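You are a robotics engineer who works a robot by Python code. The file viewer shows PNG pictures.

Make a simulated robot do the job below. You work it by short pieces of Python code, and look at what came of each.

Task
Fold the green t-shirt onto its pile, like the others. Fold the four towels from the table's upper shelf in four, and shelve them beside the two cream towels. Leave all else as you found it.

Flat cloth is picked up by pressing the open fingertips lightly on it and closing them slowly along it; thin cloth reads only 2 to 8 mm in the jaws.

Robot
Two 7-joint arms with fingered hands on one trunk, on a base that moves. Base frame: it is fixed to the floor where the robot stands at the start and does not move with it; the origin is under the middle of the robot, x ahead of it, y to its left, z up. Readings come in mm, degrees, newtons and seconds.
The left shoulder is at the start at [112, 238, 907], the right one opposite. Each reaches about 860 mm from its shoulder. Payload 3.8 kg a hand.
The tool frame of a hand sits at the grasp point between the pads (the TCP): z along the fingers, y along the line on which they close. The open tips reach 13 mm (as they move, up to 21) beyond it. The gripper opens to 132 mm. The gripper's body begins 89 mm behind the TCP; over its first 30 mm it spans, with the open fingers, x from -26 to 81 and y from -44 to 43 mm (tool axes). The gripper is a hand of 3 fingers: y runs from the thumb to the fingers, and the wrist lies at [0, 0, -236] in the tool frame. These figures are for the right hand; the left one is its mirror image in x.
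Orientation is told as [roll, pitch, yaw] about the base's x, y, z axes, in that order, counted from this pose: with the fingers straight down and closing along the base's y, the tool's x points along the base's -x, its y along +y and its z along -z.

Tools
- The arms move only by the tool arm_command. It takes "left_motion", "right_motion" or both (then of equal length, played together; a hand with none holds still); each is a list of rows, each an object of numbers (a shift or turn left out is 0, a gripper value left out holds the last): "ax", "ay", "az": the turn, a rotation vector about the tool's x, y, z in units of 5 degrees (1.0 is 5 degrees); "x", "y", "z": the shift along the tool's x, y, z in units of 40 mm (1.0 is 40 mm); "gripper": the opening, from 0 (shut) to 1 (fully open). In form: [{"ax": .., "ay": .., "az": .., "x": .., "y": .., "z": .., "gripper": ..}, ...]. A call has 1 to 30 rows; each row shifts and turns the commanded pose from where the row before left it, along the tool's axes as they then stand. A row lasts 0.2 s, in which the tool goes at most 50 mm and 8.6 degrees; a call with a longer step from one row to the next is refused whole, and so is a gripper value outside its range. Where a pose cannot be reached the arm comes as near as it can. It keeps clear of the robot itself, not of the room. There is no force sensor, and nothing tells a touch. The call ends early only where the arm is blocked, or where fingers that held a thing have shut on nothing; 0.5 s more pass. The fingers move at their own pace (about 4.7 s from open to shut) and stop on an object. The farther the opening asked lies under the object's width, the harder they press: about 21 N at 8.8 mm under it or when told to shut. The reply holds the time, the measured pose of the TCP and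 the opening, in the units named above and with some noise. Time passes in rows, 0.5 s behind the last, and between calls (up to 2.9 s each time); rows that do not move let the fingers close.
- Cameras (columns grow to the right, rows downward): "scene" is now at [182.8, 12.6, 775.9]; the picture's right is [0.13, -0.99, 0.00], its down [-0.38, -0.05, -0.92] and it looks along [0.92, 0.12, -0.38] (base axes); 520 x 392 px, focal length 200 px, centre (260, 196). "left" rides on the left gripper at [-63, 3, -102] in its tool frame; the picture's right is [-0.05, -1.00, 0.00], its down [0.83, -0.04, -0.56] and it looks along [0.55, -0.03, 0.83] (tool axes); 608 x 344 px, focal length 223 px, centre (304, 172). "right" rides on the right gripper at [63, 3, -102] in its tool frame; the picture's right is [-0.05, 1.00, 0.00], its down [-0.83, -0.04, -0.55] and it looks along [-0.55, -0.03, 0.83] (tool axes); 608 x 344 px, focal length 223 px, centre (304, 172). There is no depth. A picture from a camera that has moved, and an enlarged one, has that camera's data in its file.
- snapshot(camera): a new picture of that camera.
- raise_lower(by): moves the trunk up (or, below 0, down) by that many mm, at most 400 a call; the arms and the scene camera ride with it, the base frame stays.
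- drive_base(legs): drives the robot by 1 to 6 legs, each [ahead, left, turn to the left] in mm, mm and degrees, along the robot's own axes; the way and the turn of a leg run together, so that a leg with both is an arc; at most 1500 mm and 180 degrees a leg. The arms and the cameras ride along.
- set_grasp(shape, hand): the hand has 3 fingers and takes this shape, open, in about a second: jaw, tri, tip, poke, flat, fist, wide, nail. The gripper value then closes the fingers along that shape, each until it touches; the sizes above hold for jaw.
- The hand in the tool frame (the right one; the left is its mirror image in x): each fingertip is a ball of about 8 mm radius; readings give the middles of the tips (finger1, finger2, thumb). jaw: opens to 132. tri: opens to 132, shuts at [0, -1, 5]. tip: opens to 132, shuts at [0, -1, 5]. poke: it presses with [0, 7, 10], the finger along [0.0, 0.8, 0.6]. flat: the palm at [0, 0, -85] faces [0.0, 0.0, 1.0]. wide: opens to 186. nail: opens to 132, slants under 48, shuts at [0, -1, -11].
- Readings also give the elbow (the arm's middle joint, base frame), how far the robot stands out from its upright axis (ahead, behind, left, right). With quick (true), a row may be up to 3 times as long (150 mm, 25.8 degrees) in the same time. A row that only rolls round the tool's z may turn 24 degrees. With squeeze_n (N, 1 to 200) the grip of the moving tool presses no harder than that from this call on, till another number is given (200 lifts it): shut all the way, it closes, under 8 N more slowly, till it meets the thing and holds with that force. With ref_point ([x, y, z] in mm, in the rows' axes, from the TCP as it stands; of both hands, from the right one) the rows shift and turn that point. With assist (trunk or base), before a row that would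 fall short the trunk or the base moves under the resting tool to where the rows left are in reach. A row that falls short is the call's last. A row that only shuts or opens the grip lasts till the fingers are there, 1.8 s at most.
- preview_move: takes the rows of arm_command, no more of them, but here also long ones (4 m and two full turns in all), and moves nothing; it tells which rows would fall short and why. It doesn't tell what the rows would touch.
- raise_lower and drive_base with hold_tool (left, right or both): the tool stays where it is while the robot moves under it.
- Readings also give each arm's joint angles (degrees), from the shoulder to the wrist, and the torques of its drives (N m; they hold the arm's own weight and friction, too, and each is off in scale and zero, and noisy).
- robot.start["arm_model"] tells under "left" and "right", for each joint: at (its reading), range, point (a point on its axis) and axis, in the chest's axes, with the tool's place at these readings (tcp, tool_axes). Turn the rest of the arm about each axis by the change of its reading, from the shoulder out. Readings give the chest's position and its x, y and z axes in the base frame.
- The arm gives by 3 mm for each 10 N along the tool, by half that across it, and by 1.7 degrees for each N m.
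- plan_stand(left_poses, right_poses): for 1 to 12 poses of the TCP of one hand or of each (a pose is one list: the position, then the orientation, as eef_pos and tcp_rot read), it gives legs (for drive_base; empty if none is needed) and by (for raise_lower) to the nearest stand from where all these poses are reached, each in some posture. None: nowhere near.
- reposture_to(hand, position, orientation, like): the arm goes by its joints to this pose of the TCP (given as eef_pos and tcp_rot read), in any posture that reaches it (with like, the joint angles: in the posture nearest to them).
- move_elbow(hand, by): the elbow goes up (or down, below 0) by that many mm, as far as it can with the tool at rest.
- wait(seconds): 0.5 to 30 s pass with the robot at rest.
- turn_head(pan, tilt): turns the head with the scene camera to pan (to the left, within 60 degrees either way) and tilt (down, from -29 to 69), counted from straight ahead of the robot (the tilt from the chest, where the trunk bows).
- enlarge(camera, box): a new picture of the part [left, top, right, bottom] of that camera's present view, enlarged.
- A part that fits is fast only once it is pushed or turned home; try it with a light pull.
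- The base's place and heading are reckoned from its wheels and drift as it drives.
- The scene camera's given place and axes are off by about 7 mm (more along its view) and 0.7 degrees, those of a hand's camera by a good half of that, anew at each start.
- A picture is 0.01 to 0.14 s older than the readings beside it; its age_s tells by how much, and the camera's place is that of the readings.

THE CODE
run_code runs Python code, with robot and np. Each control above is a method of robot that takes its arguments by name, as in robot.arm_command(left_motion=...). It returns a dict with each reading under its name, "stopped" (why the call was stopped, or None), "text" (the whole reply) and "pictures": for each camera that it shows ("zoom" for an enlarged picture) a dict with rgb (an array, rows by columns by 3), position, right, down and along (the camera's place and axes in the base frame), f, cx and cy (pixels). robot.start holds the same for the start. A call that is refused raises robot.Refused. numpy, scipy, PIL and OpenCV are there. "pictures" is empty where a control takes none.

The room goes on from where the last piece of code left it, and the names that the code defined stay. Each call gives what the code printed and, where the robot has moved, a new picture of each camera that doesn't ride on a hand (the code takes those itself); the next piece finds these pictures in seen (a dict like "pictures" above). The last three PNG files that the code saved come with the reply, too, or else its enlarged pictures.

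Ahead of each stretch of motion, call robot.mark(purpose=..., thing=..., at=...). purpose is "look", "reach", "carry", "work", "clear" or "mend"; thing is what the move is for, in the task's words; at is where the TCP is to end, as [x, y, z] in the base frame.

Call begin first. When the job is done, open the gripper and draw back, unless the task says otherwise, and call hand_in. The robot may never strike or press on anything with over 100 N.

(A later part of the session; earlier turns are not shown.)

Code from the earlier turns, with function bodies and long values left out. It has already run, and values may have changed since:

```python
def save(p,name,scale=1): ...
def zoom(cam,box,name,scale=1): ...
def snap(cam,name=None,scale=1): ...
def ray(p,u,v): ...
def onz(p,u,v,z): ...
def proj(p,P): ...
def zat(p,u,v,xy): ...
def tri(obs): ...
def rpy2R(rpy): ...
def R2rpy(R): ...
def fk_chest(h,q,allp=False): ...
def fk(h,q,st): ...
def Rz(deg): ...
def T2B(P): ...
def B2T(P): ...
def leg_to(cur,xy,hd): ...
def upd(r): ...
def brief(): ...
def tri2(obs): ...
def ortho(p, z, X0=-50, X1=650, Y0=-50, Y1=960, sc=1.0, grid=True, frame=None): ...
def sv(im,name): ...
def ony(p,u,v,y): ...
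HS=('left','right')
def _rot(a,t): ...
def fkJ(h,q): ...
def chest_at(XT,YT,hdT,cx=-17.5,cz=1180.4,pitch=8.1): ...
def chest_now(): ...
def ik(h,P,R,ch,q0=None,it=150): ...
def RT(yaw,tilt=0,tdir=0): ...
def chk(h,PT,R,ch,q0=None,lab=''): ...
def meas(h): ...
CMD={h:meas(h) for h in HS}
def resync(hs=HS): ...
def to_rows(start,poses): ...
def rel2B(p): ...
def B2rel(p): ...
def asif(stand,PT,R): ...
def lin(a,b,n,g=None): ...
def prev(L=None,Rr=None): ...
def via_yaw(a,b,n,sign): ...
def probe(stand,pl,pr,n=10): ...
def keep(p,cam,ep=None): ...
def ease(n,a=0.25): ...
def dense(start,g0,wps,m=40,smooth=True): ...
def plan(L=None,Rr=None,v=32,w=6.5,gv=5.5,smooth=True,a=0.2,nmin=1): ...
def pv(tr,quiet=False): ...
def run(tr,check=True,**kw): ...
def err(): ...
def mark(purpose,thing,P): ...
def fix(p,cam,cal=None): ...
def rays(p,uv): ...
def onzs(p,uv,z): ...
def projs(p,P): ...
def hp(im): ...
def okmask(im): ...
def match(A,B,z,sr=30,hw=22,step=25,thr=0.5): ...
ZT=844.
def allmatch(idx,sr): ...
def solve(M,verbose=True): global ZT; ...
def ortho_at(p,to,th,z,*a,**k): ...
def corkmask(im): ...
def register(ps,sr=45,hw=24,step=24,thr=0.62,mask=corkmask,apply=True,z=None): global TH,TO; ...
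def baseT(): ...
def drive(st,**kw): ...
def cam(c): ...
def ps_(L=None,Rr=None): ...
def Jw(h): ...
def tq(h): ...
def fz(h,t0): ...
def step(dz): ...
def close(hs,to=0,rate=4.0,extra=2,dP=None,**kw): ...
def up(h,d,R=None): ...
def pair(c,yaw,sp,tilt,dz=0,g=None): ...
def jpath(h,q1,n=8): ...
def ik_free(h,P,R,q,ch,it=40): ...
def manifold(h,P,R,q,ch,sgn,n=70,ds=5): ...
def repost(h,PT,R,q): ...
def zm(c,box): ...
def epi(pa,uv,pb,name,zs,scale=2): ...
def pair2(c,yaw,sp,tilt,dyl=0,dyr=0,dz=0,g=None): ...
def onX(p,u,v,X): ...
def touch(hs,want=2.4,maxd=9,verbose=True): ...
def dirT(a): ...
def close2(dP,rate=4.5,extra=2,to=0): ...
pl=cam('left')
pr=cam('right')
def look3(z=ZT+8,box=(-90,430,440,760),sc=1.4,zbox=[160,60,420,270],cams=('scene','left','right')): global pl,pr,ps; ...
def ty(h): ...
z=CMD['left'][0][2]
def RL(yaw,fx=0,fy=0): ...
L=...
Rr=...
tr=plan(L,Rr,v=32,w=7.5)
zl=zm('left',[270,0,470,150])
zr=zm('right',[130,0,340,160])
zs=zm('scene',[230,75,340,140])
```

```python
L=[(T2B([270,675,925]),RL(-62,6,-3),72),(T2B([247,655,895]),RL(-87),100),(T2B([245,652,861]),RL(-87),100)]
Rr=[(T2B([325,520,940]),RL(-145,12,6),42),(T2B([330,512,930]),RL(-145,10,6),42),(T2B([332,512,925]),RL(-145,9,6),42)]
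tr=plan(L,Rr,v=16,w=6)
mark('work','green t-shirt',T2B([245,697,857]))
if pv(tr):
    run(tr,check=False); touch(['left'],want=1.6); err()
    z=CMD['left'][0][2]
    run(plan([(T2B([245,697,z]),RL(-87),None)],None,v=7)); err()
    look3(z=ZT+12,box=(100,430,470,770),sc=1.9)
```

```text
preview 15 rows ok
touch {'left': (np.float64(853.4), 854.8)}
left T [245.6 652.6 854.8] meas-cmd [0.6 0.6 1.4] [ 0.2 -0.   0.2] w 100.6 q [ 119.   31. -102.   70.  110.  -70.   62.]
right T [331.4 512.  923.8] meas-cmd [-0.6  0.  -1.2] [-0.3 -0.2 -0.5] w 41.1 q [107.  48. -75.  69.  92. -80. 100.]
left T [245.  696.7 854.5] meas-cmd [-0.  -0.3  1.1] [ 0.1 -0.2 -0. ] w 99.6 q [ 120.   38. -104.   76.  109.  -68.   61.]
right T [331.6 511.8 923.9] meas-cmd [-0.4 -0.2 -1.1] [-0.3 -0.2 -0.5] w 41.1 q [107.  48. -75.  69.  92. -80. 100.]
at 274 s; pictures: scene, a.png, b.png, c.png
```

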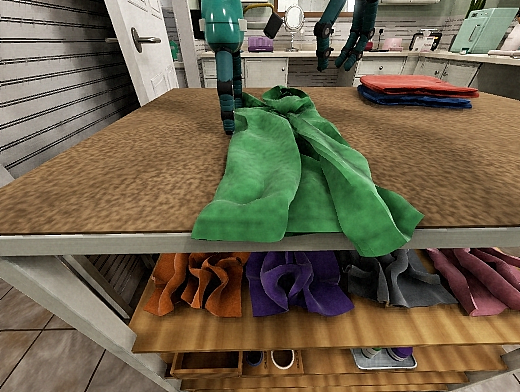

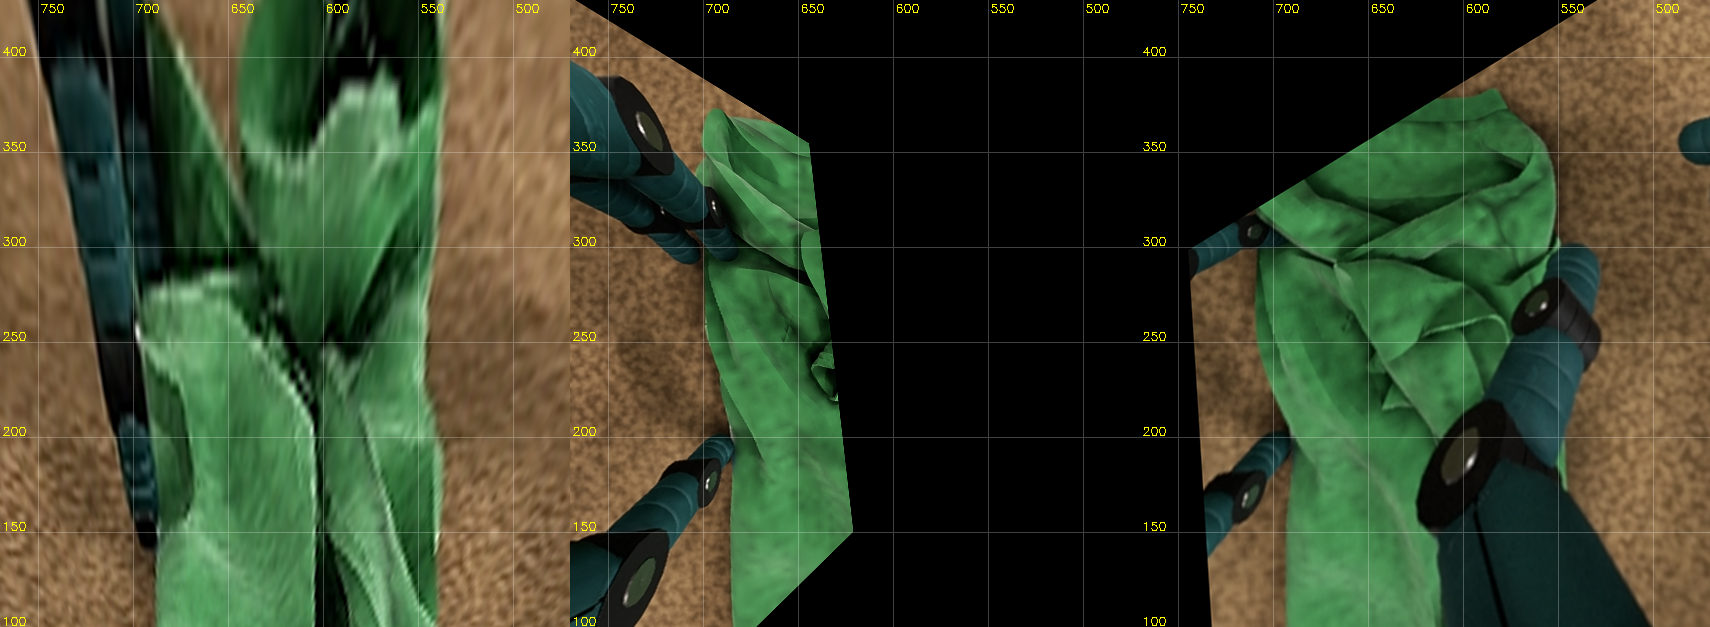

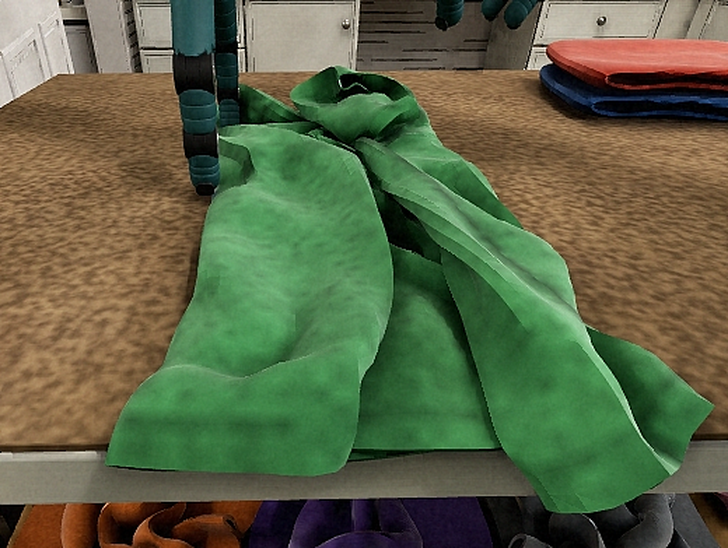

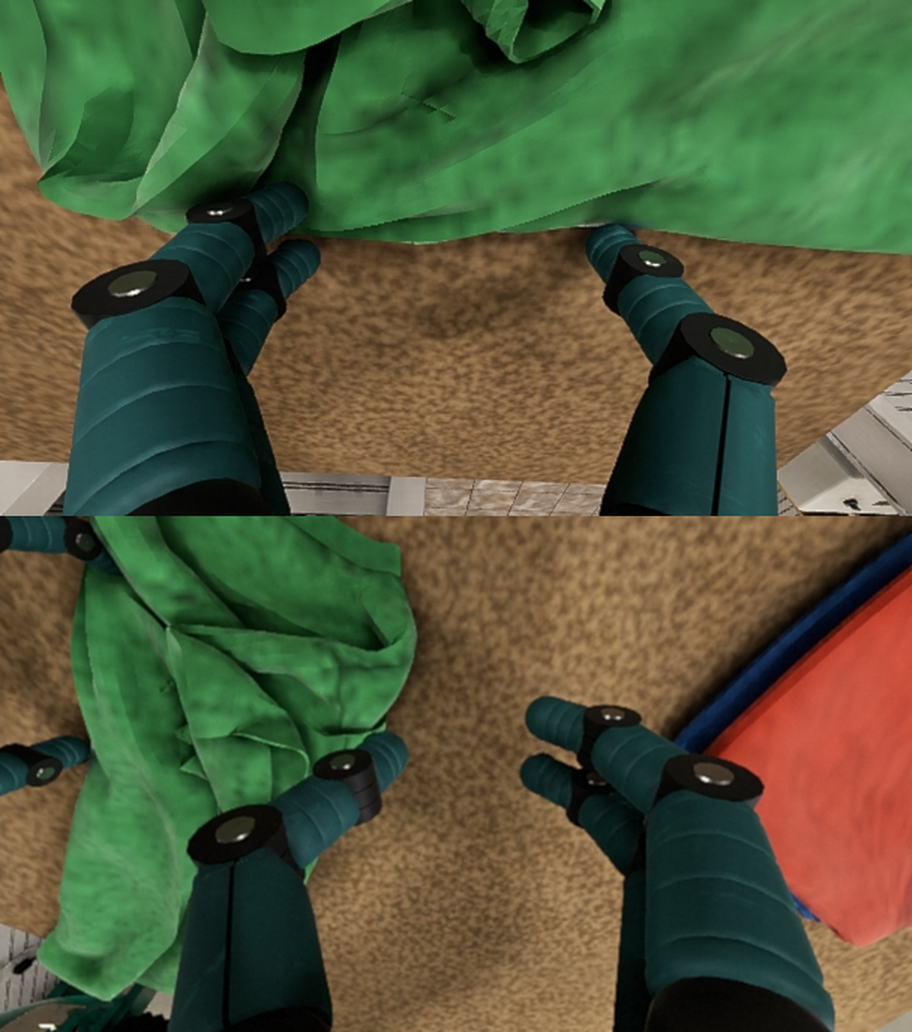

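```python
L=[(T2B([248,698,890]),RL(-84),94),(T2B([290,703,915]),RL(-58,4,-3),66),(T2B([325,703,915]),RL(-30,5,-4),42)]
Rr=[(T2B([332,514,925]),RL(-146,9,6),42),(T2B([336,530,920]),RL(-150,7,5),42),(T2B([338,544,915]),RL(-153,5,4),42)]
tr=plan(L,Rr,v=20,w=7)
mark('reach','green t-shirt',T2B([340,700,856]))
if pv(tr):
    run(tr,check=False); err(); look3(z=ZT+12,box=(200,430,480,770),sc=2.6,cams=('left','right'))
```

```text
preview 13 rows ok
left T [325.7 702.8 914.7] meas-cmd [ 0.7 -0.2 -0.3] [ 0.2 -0.   0.1] w 39.4 q [ 123.   34. -105.   57.  118.  -70.  103.]
right T [338.6 543.5 913.2] meas-cmd [ 0.6 -0.5 -1.8] [-0.  -0.7 -0.4] w 41.1 q [108.  39. -75.  58.  92. -83. 105.]
at 277 s; pictures: scene, a.png, b.png, c.png
```

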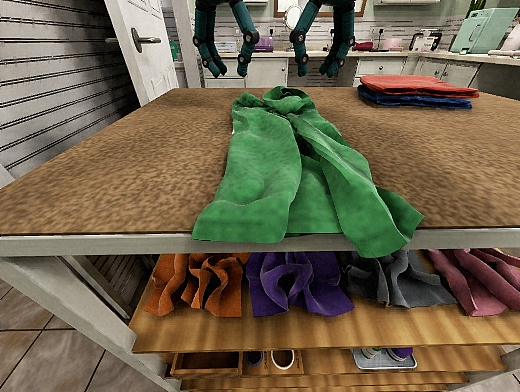

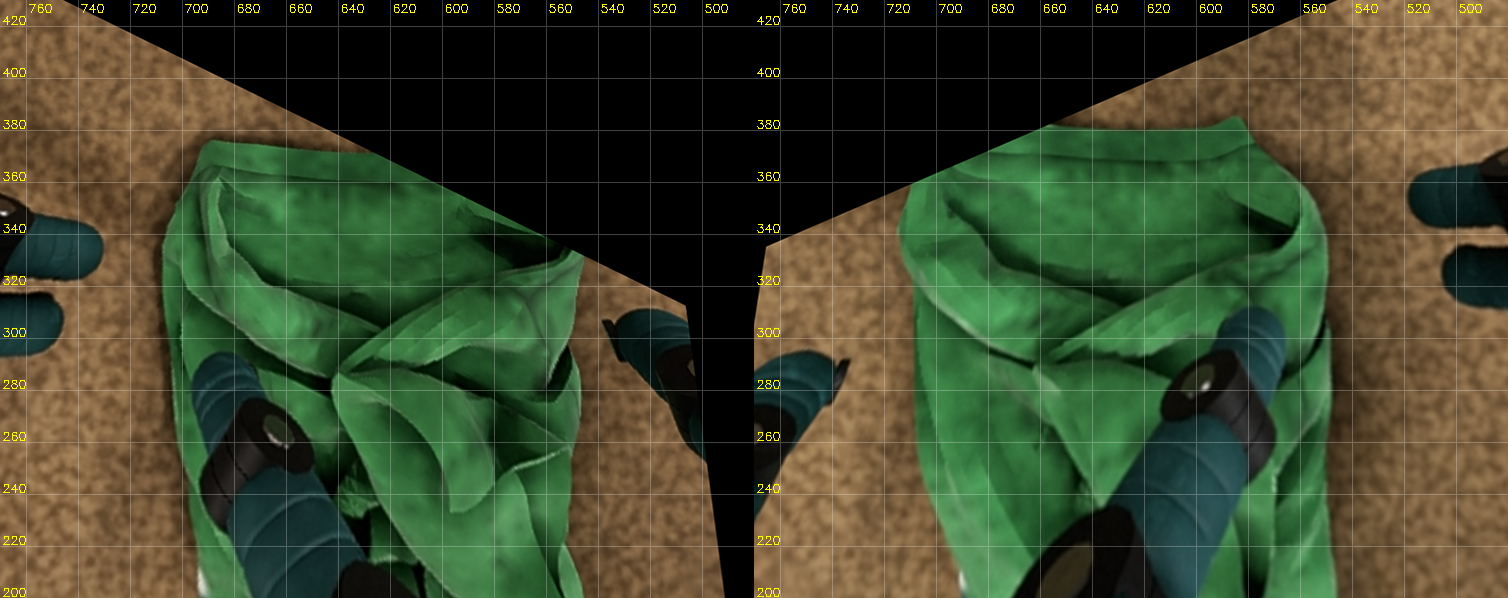

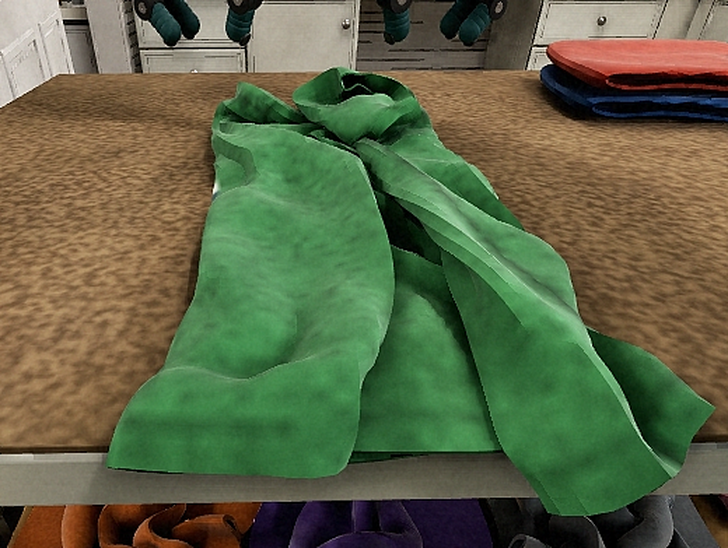

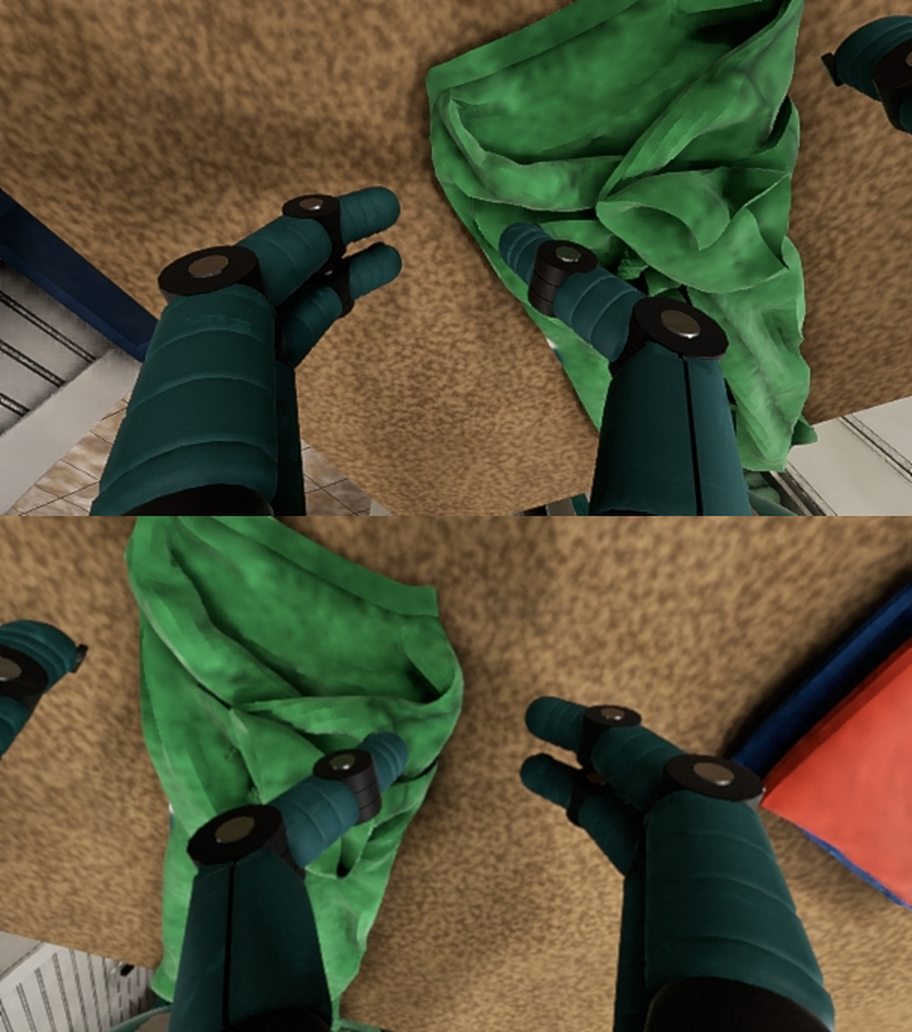

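```python
L=[(T2B([346,706,895]),RL(-28,3,-5),42),(T2B([348,706.5,860]),RL(-28,2,-5),42)]
Rr=[(T2B([342,551,895]),RL(-152,3,5),42),(T2B([342,552,857]),RL(-152,2,5),42)]
tr=plan(L,Rr,v=12,w=5)
if pv(tr):
    run(tr,check=False); touch(HS,want=2.4,maxd=11); err()
    close2({'left':-18*dirT(62)+[0,0,-1],'right':-18*dirT(-62)+[0,0,-1]},rate=4); err()
    look3(z=ZT+12,box=(200,430,480,770),sc=2.6,cams=('left','right'))
```

```text
preview 7 rows ok
touch {'left': (np.float64(851.8), 854.3), 'right': (np.float64(850.6), 854.0)}
left T [348.2 707.  854.3] meas-cmd [0.2 0.5 2.5] [ 0.5 -0.1 -0.1] w 41.5 q [ 114.   25. -102.   37.  118.  -73.   94.]
right T [342.3 551.2 854. ] meas-cmd [ 0.3 -0.8  3.4] [-0.4 -0.6 -0.3] w 41.8 q [104.  33. -75.  48.  92. -81.  99.]
left T [340.9 691.9 851.8] meas-cmd [1.3 1.3 1. ] [ 0.6 -0.2 -0.1] w 7.1 q [ 114.   25. -102.   40.  117.  -72.   96.]
right T [335.5 565.4 851.2] meas-cmd [ 1.9 -2.5  1.6] [-0.3 -0.6 -0.2] w 5.4 q [104.  33. -77.  50.  93. -80. 101.]
at 285 s; pictures: scene, a.png, b.png, c.png
```

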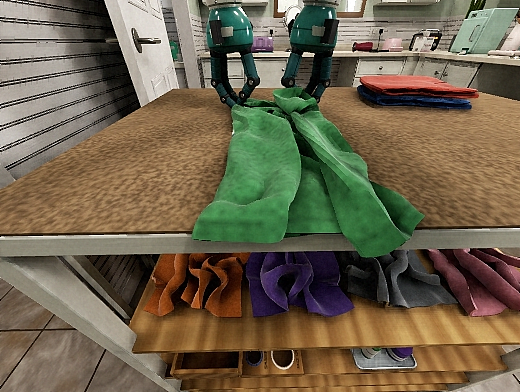

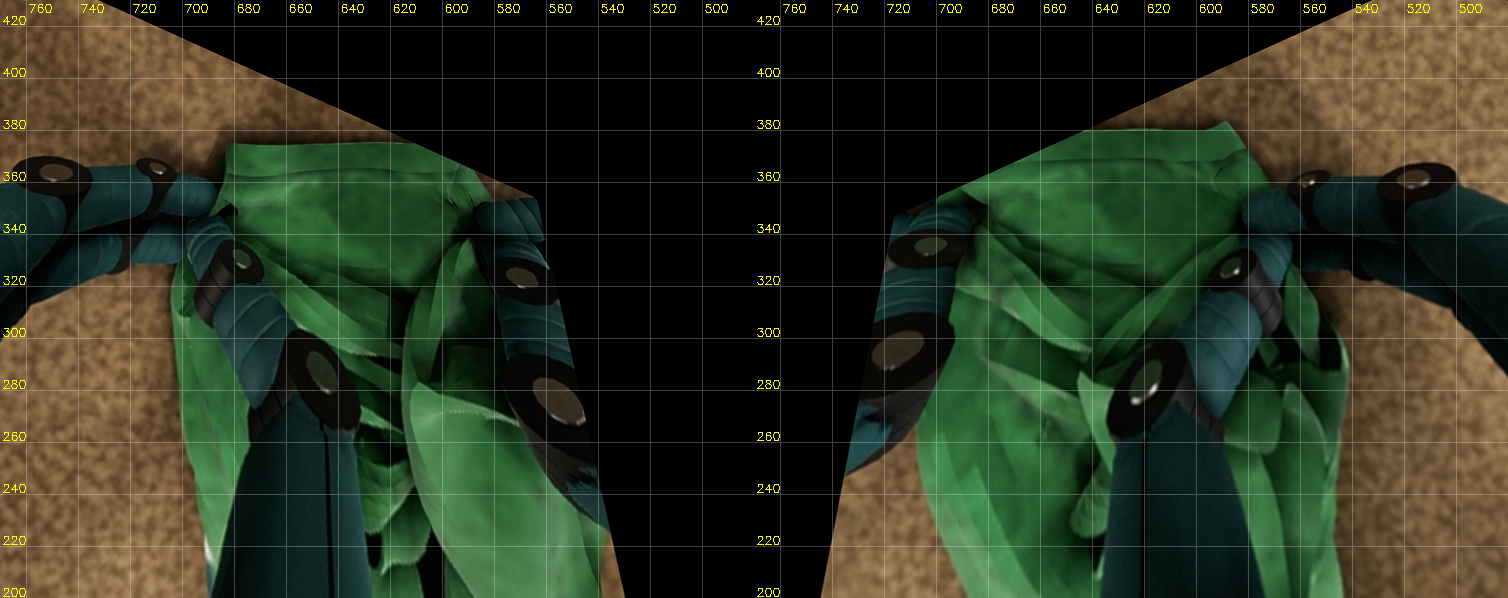

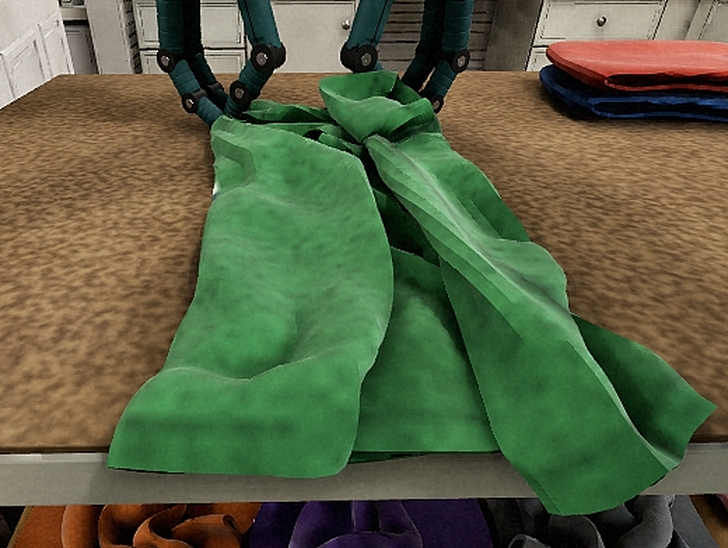

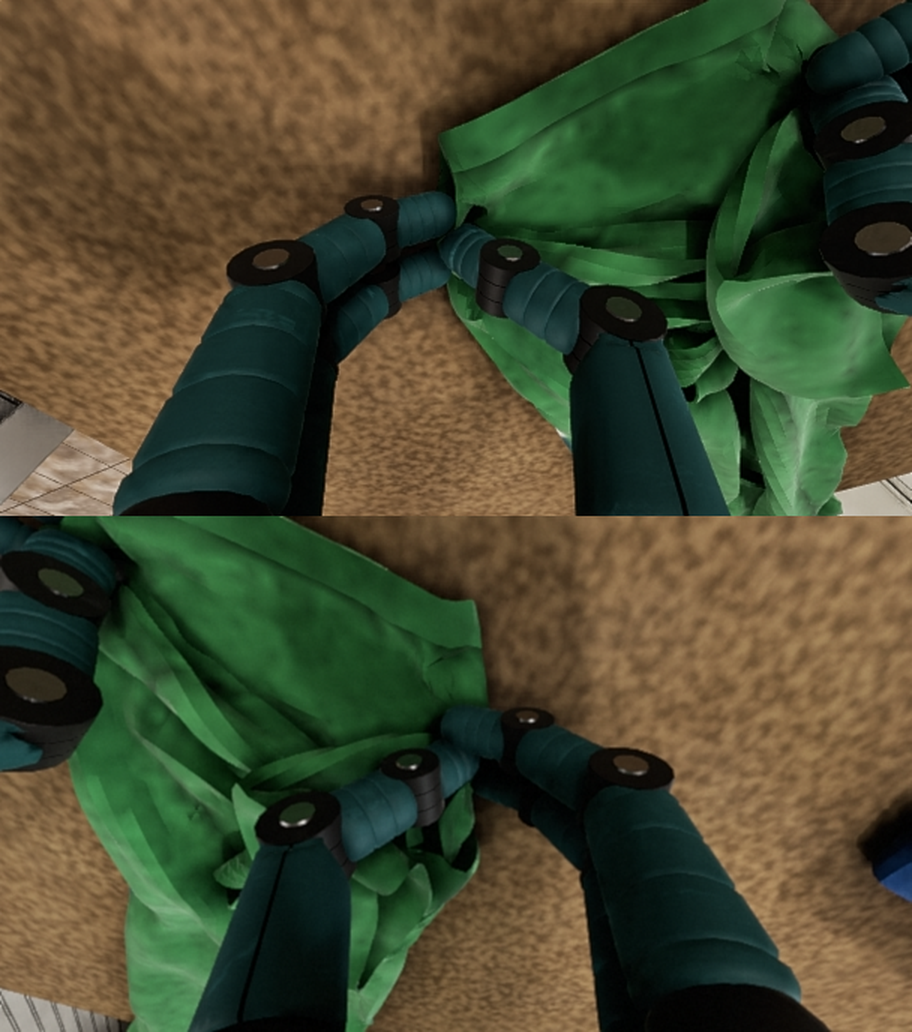

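```python
def sym(X,Yc,sp,z,dy,fx,fy,g=None,dX=0):
    """mirror pair; dy = left yaw"""
    return (T2B([X+dX,Yc+sp/2,z]),RL(dy,fx,-fy),g),(T2B([X-dX,Yc-sp/2,z]),RL(-180-dy,fx,fy),g)
W=[sym(336,629,128,872,-30,5,7,dX=2.5),sym(322,630,134,912,-40,15,14,dX=2),sym(272,632,140,968,-60,28,22,dX=1)]
tr=plan([w[0] for w in W],[w[1] for w in W],v=18,w=5)
mark('work','green t-shirt',T2B([-15,685,885]))
if pv(tr):
    r=run(tr,check=False); err()
    if not r['stopped']:
        b=baseT(); drive((b[0]-200,b[1]-15,0)); err()
    look3(z=ZT,box=(-90,430,440,770),sc=1.4,zbox=[170,20,350,200])
```

```text
preview 11 rows ok
left T [273.5 702.3 967.6] meas-cmd [ 0.5  0.3 -0.4] [ 0.4  0.1 -0. ] w 2.0 q [ 131.   60. -109.  106.   86.  -37.  109.]
right T [270.8 562.1 966.1] meas-cmd [-0.2  0.1 -1.9] [ 0.  -0.4 -0.1] w 2.4 q [101.  65. -70. 108.  76. -58. 101.]
base [-513.55  629.17    0.47] None head pan, tilt: [-0.1, 37.9]
left T [ 74.7 688.8 968. ] meas-cmd [0. 0. 0.] [0. 0. 0.] w 2.0 q [ 131.   60. -109.  106.   86.  -37.  109.]
right T [ 72.8 548.9 965.9] meas-cmd [0. 0. 0.] [0. 0. 0.] w 2.4 q [101.  65. -70. 108.  76. -58. 101.]
at 290 s; pictures: scene, a.png, b.png, c.png
```

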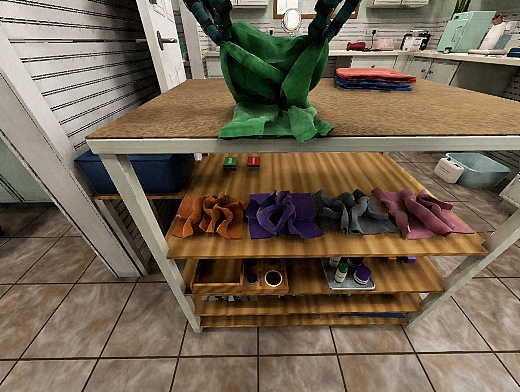

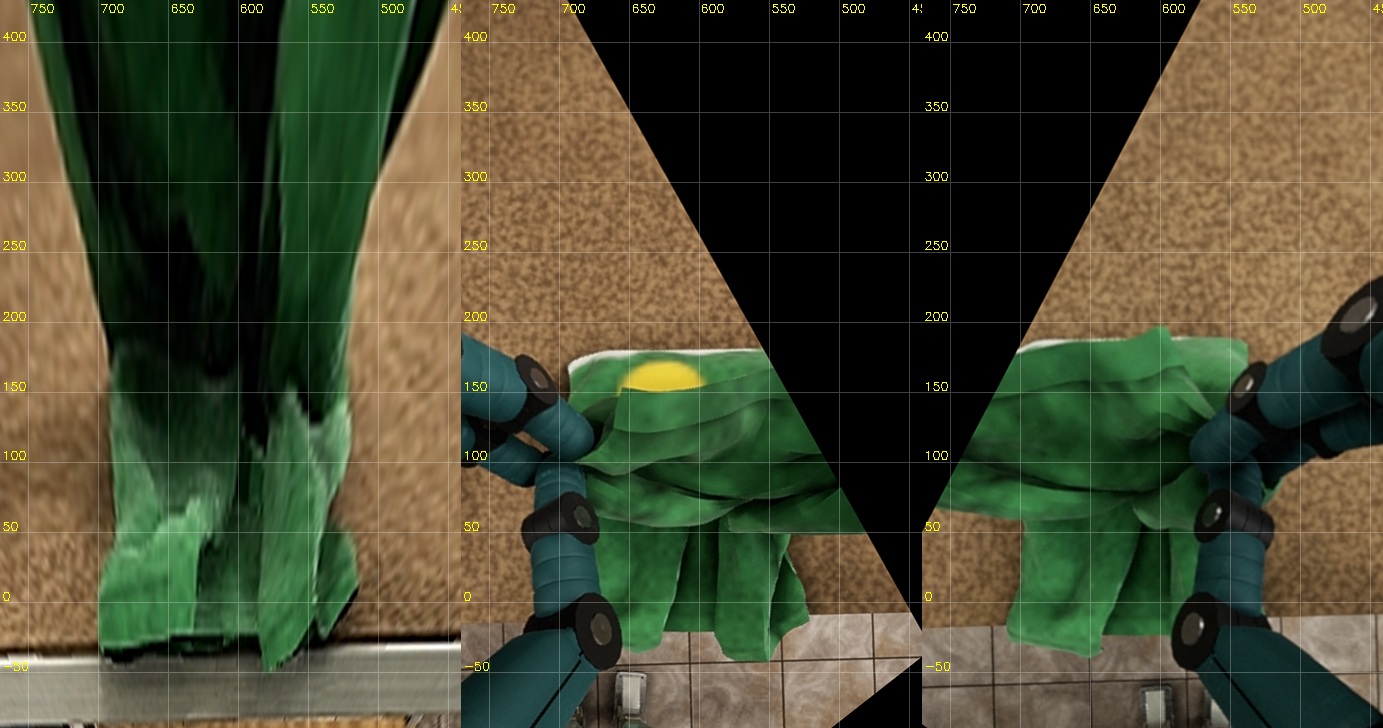

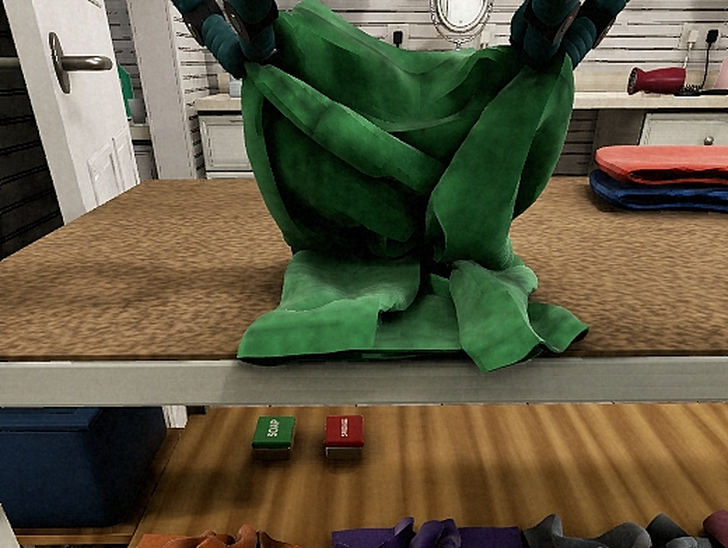

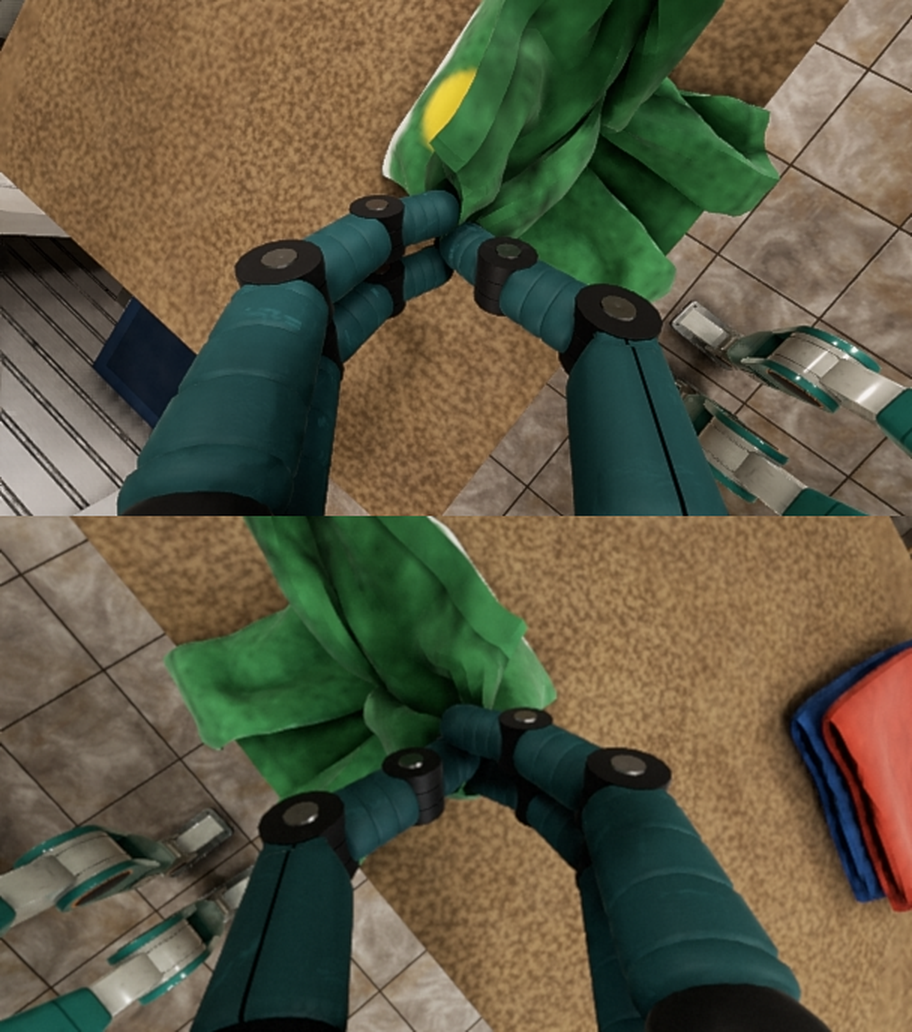

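```python
register([pl,pr]); err()
W=[sym(42,617,145,952,-78,36,24),sym(8,615,148,918,-96,42,26),sym(-6,614,148,882,-108,44,27)]
tr=plan([w[0] for w in W],[w[1] for w in W],v=14,w=5)
if pv(tr):
    r=run(tr,check=False); err()
    look3(z=ZT+20,box=(-110,260,470,760),sc=2.0,zbox=[170,40,370,190])
```

```text
register n 249 inliers 66 shift [ 1.2  -1.48 -0.87] at [302.67 575.55]
left T [ 77.7 690.8 968. ] meas-cmd [0. 0. 0.] [0. 0. 0.] w 2.0 q [ 131.   60. -109.  106.   86.  -37.  109.]
right T [ 73.7 550.9 965.9] meas-cmd [0. 0. 0.] [0. 0. 0.] w 2.4 q [101.  65. -70. 108.  76. -58. 101.]
preview 13 rows ok
left T [ -6.  687.7 881.3] meas-cmd [-0.  -0.3 -0.7] [-0.1  0.1  0. ] w 1.7 q [ 116.   60. -113.  132.   14.  -52.  119.]
right T [ -5.9 540.3 881.2] meas-cmd [ 0.1  0.3 -0.8] [0.2 0.3 0.1] w 2.4 q [ 85.  72. -79. 133.  24. -51.  88.]
at 293 s; pictures: scene, a.png, b.png, c.png
```

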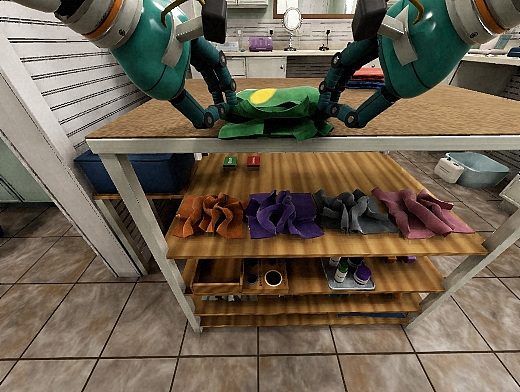

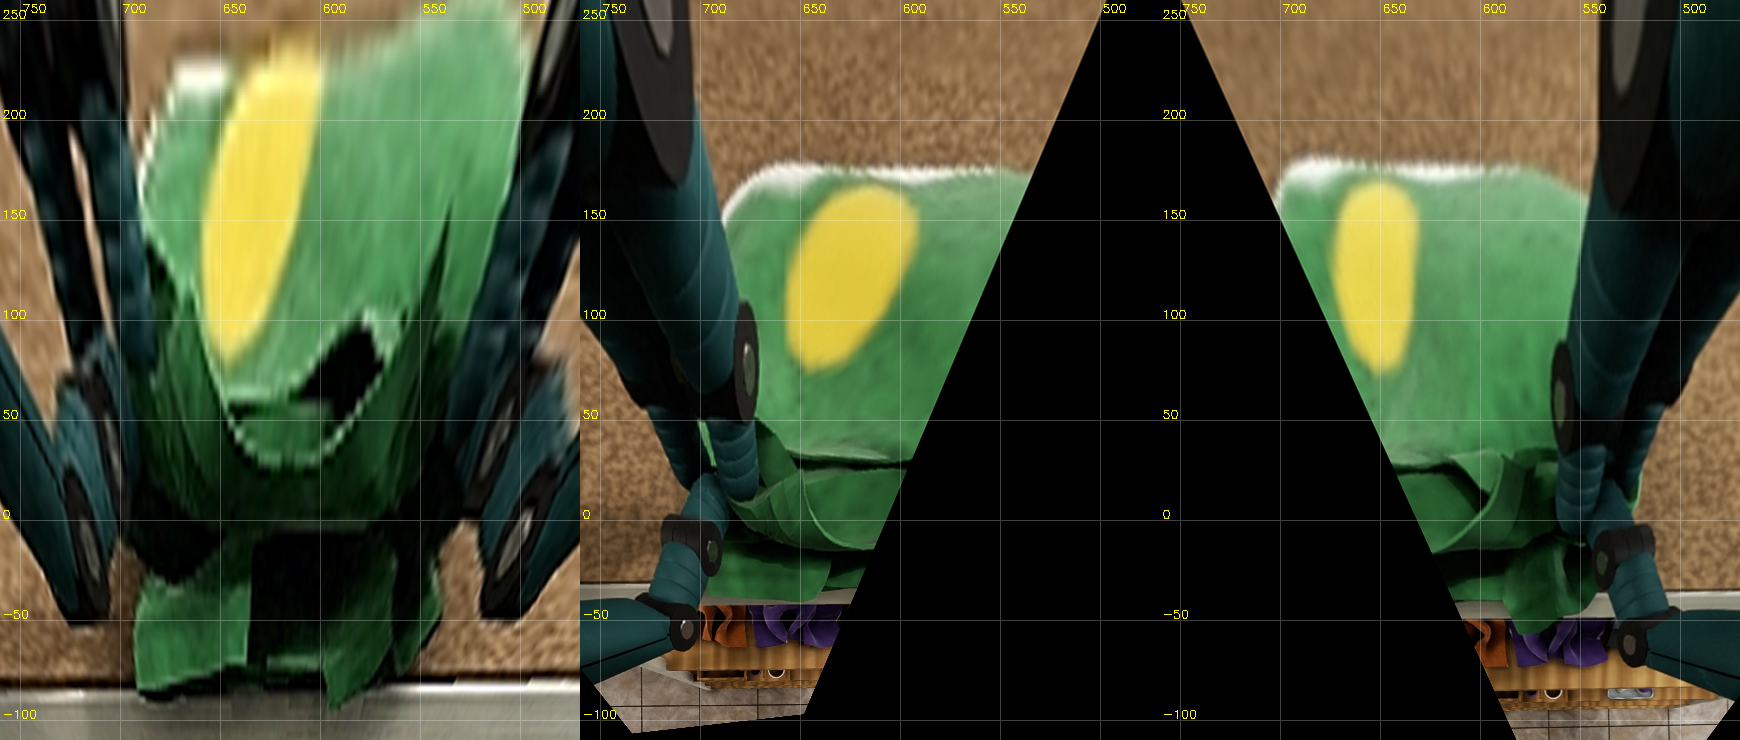

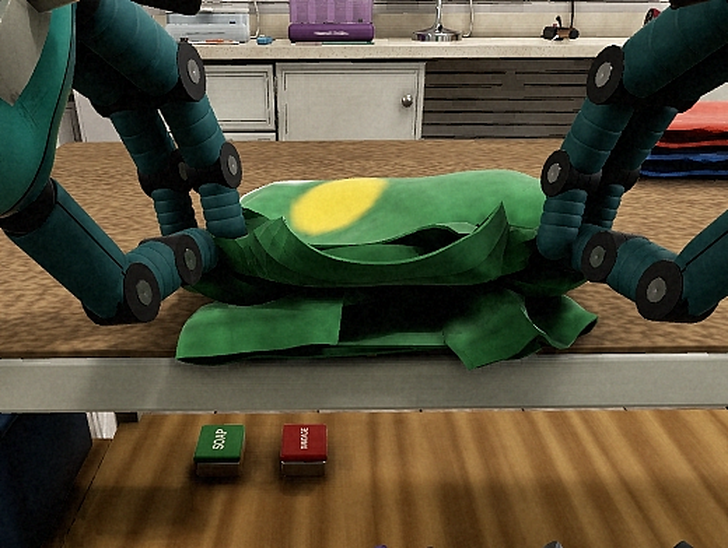

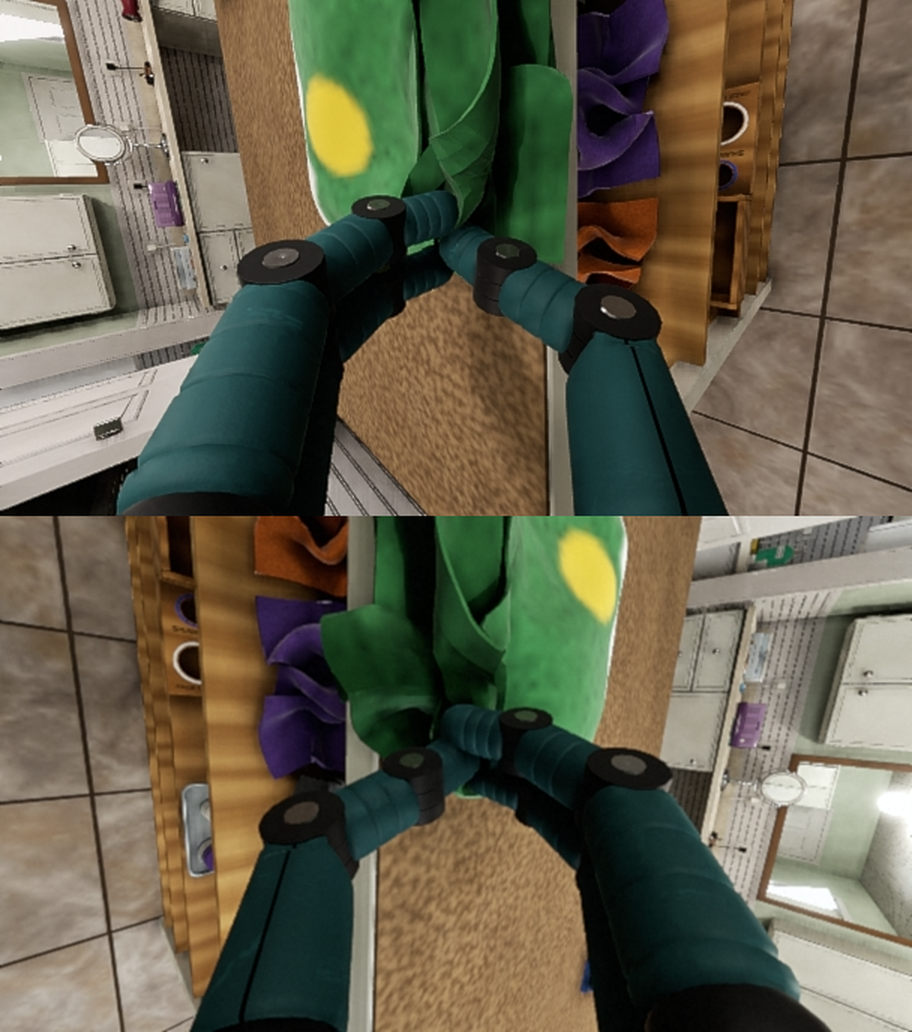

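```python
mark('clear','green t-shirt',T2B([-100,688,880]))
n=6
tr={h:[(CMD[h][0]+(ty(h)*11+T2B([-3,0,-4])-T2B([0,0,0]))*(i+1)/n,CMD[h][1],26*(i+1)/n) for i in range(n)] for h in HS}
run(tr,check=False)
b=baseT(); drive((b[0]-95,b[1]-8,0)); err()
look3(z=ZT+20,box=(-110,260,470,760),sc=2.0,zbox=[200,60,340,165])
```

```text
base [-605.05  632.84    0.09] None head pan, tilt: [-0.1, 37.9]
left T [-96.  681.4 886. ] meas-cmd [0. 0. 0.] [0. 0. 0.] w 25.8 q [ 118.   60. -114.  131.   15.  -51.  120.]
right T [-94.9 537.2 886.9] meas-cmd [0. 0. 0.] [0. 0. 0.] w 25.5 q [ 86.  72. -79. 133.  25. -51.  88.]
at 296 s; pictures: scene, a.png, b.png, c.png
```

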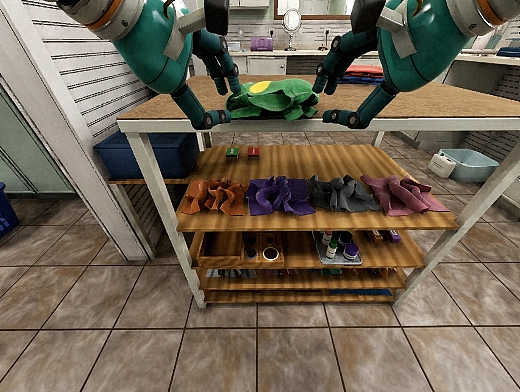

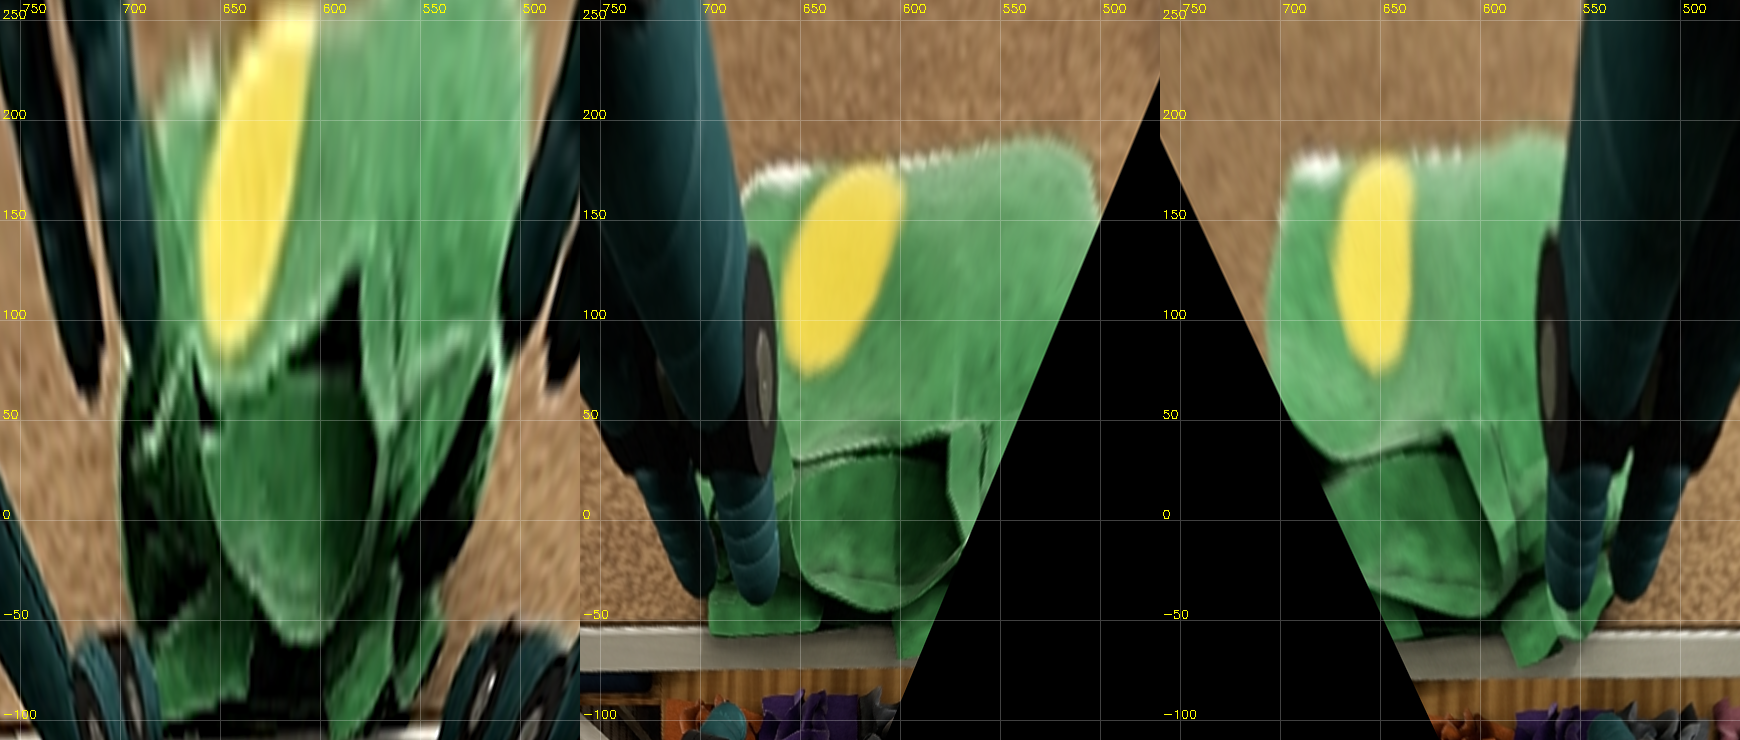

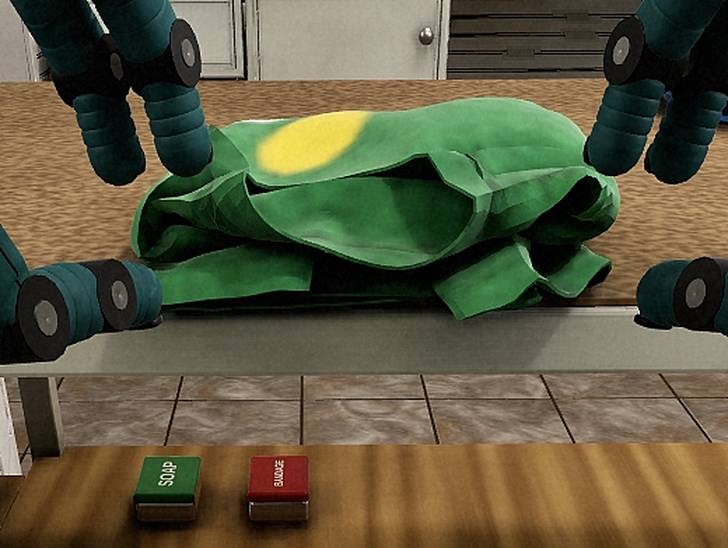

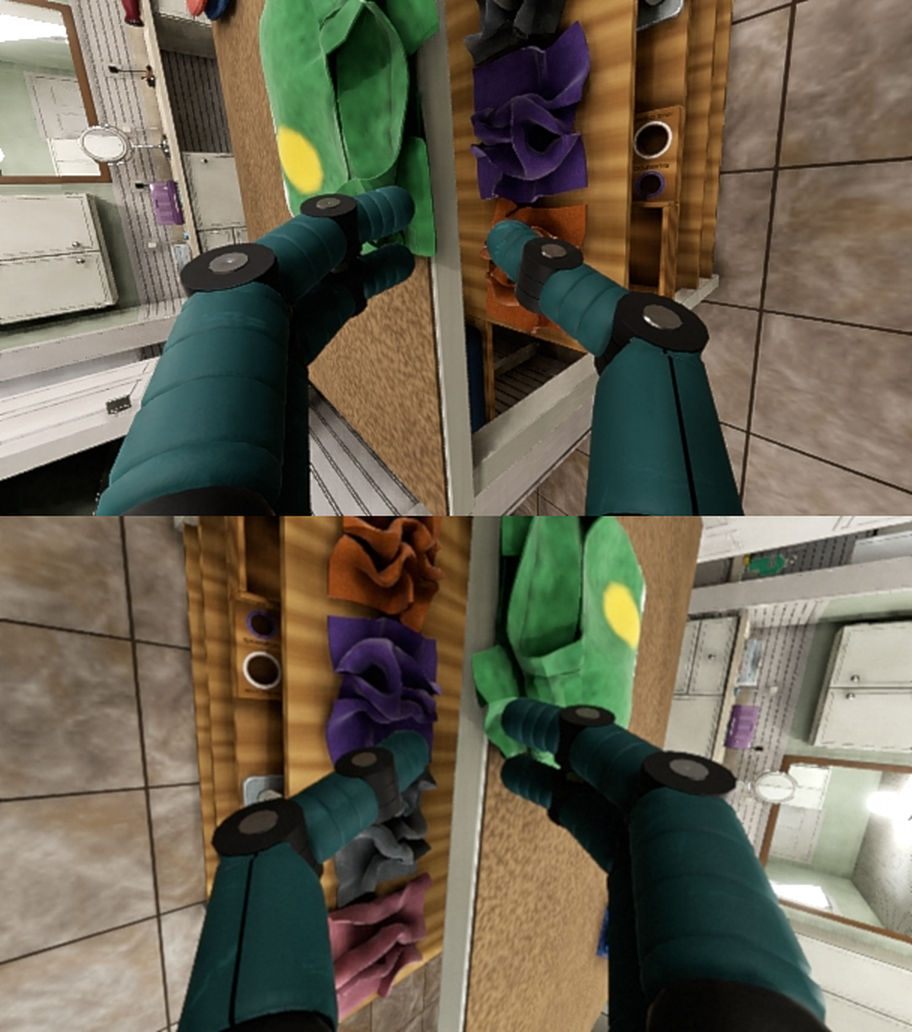

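```python
zl=zm('left',[170,0,330,190]); zr=zm('right',[290,0,450,190]); zs=zm('scene',[215,65,330,130])
save(zl,'a.png',1.5); save(zr,'b.png',1.5); save(zs,'c.png',1.75)
```

```text
at 296 s; pictures: a.png, b.png, c.png
```

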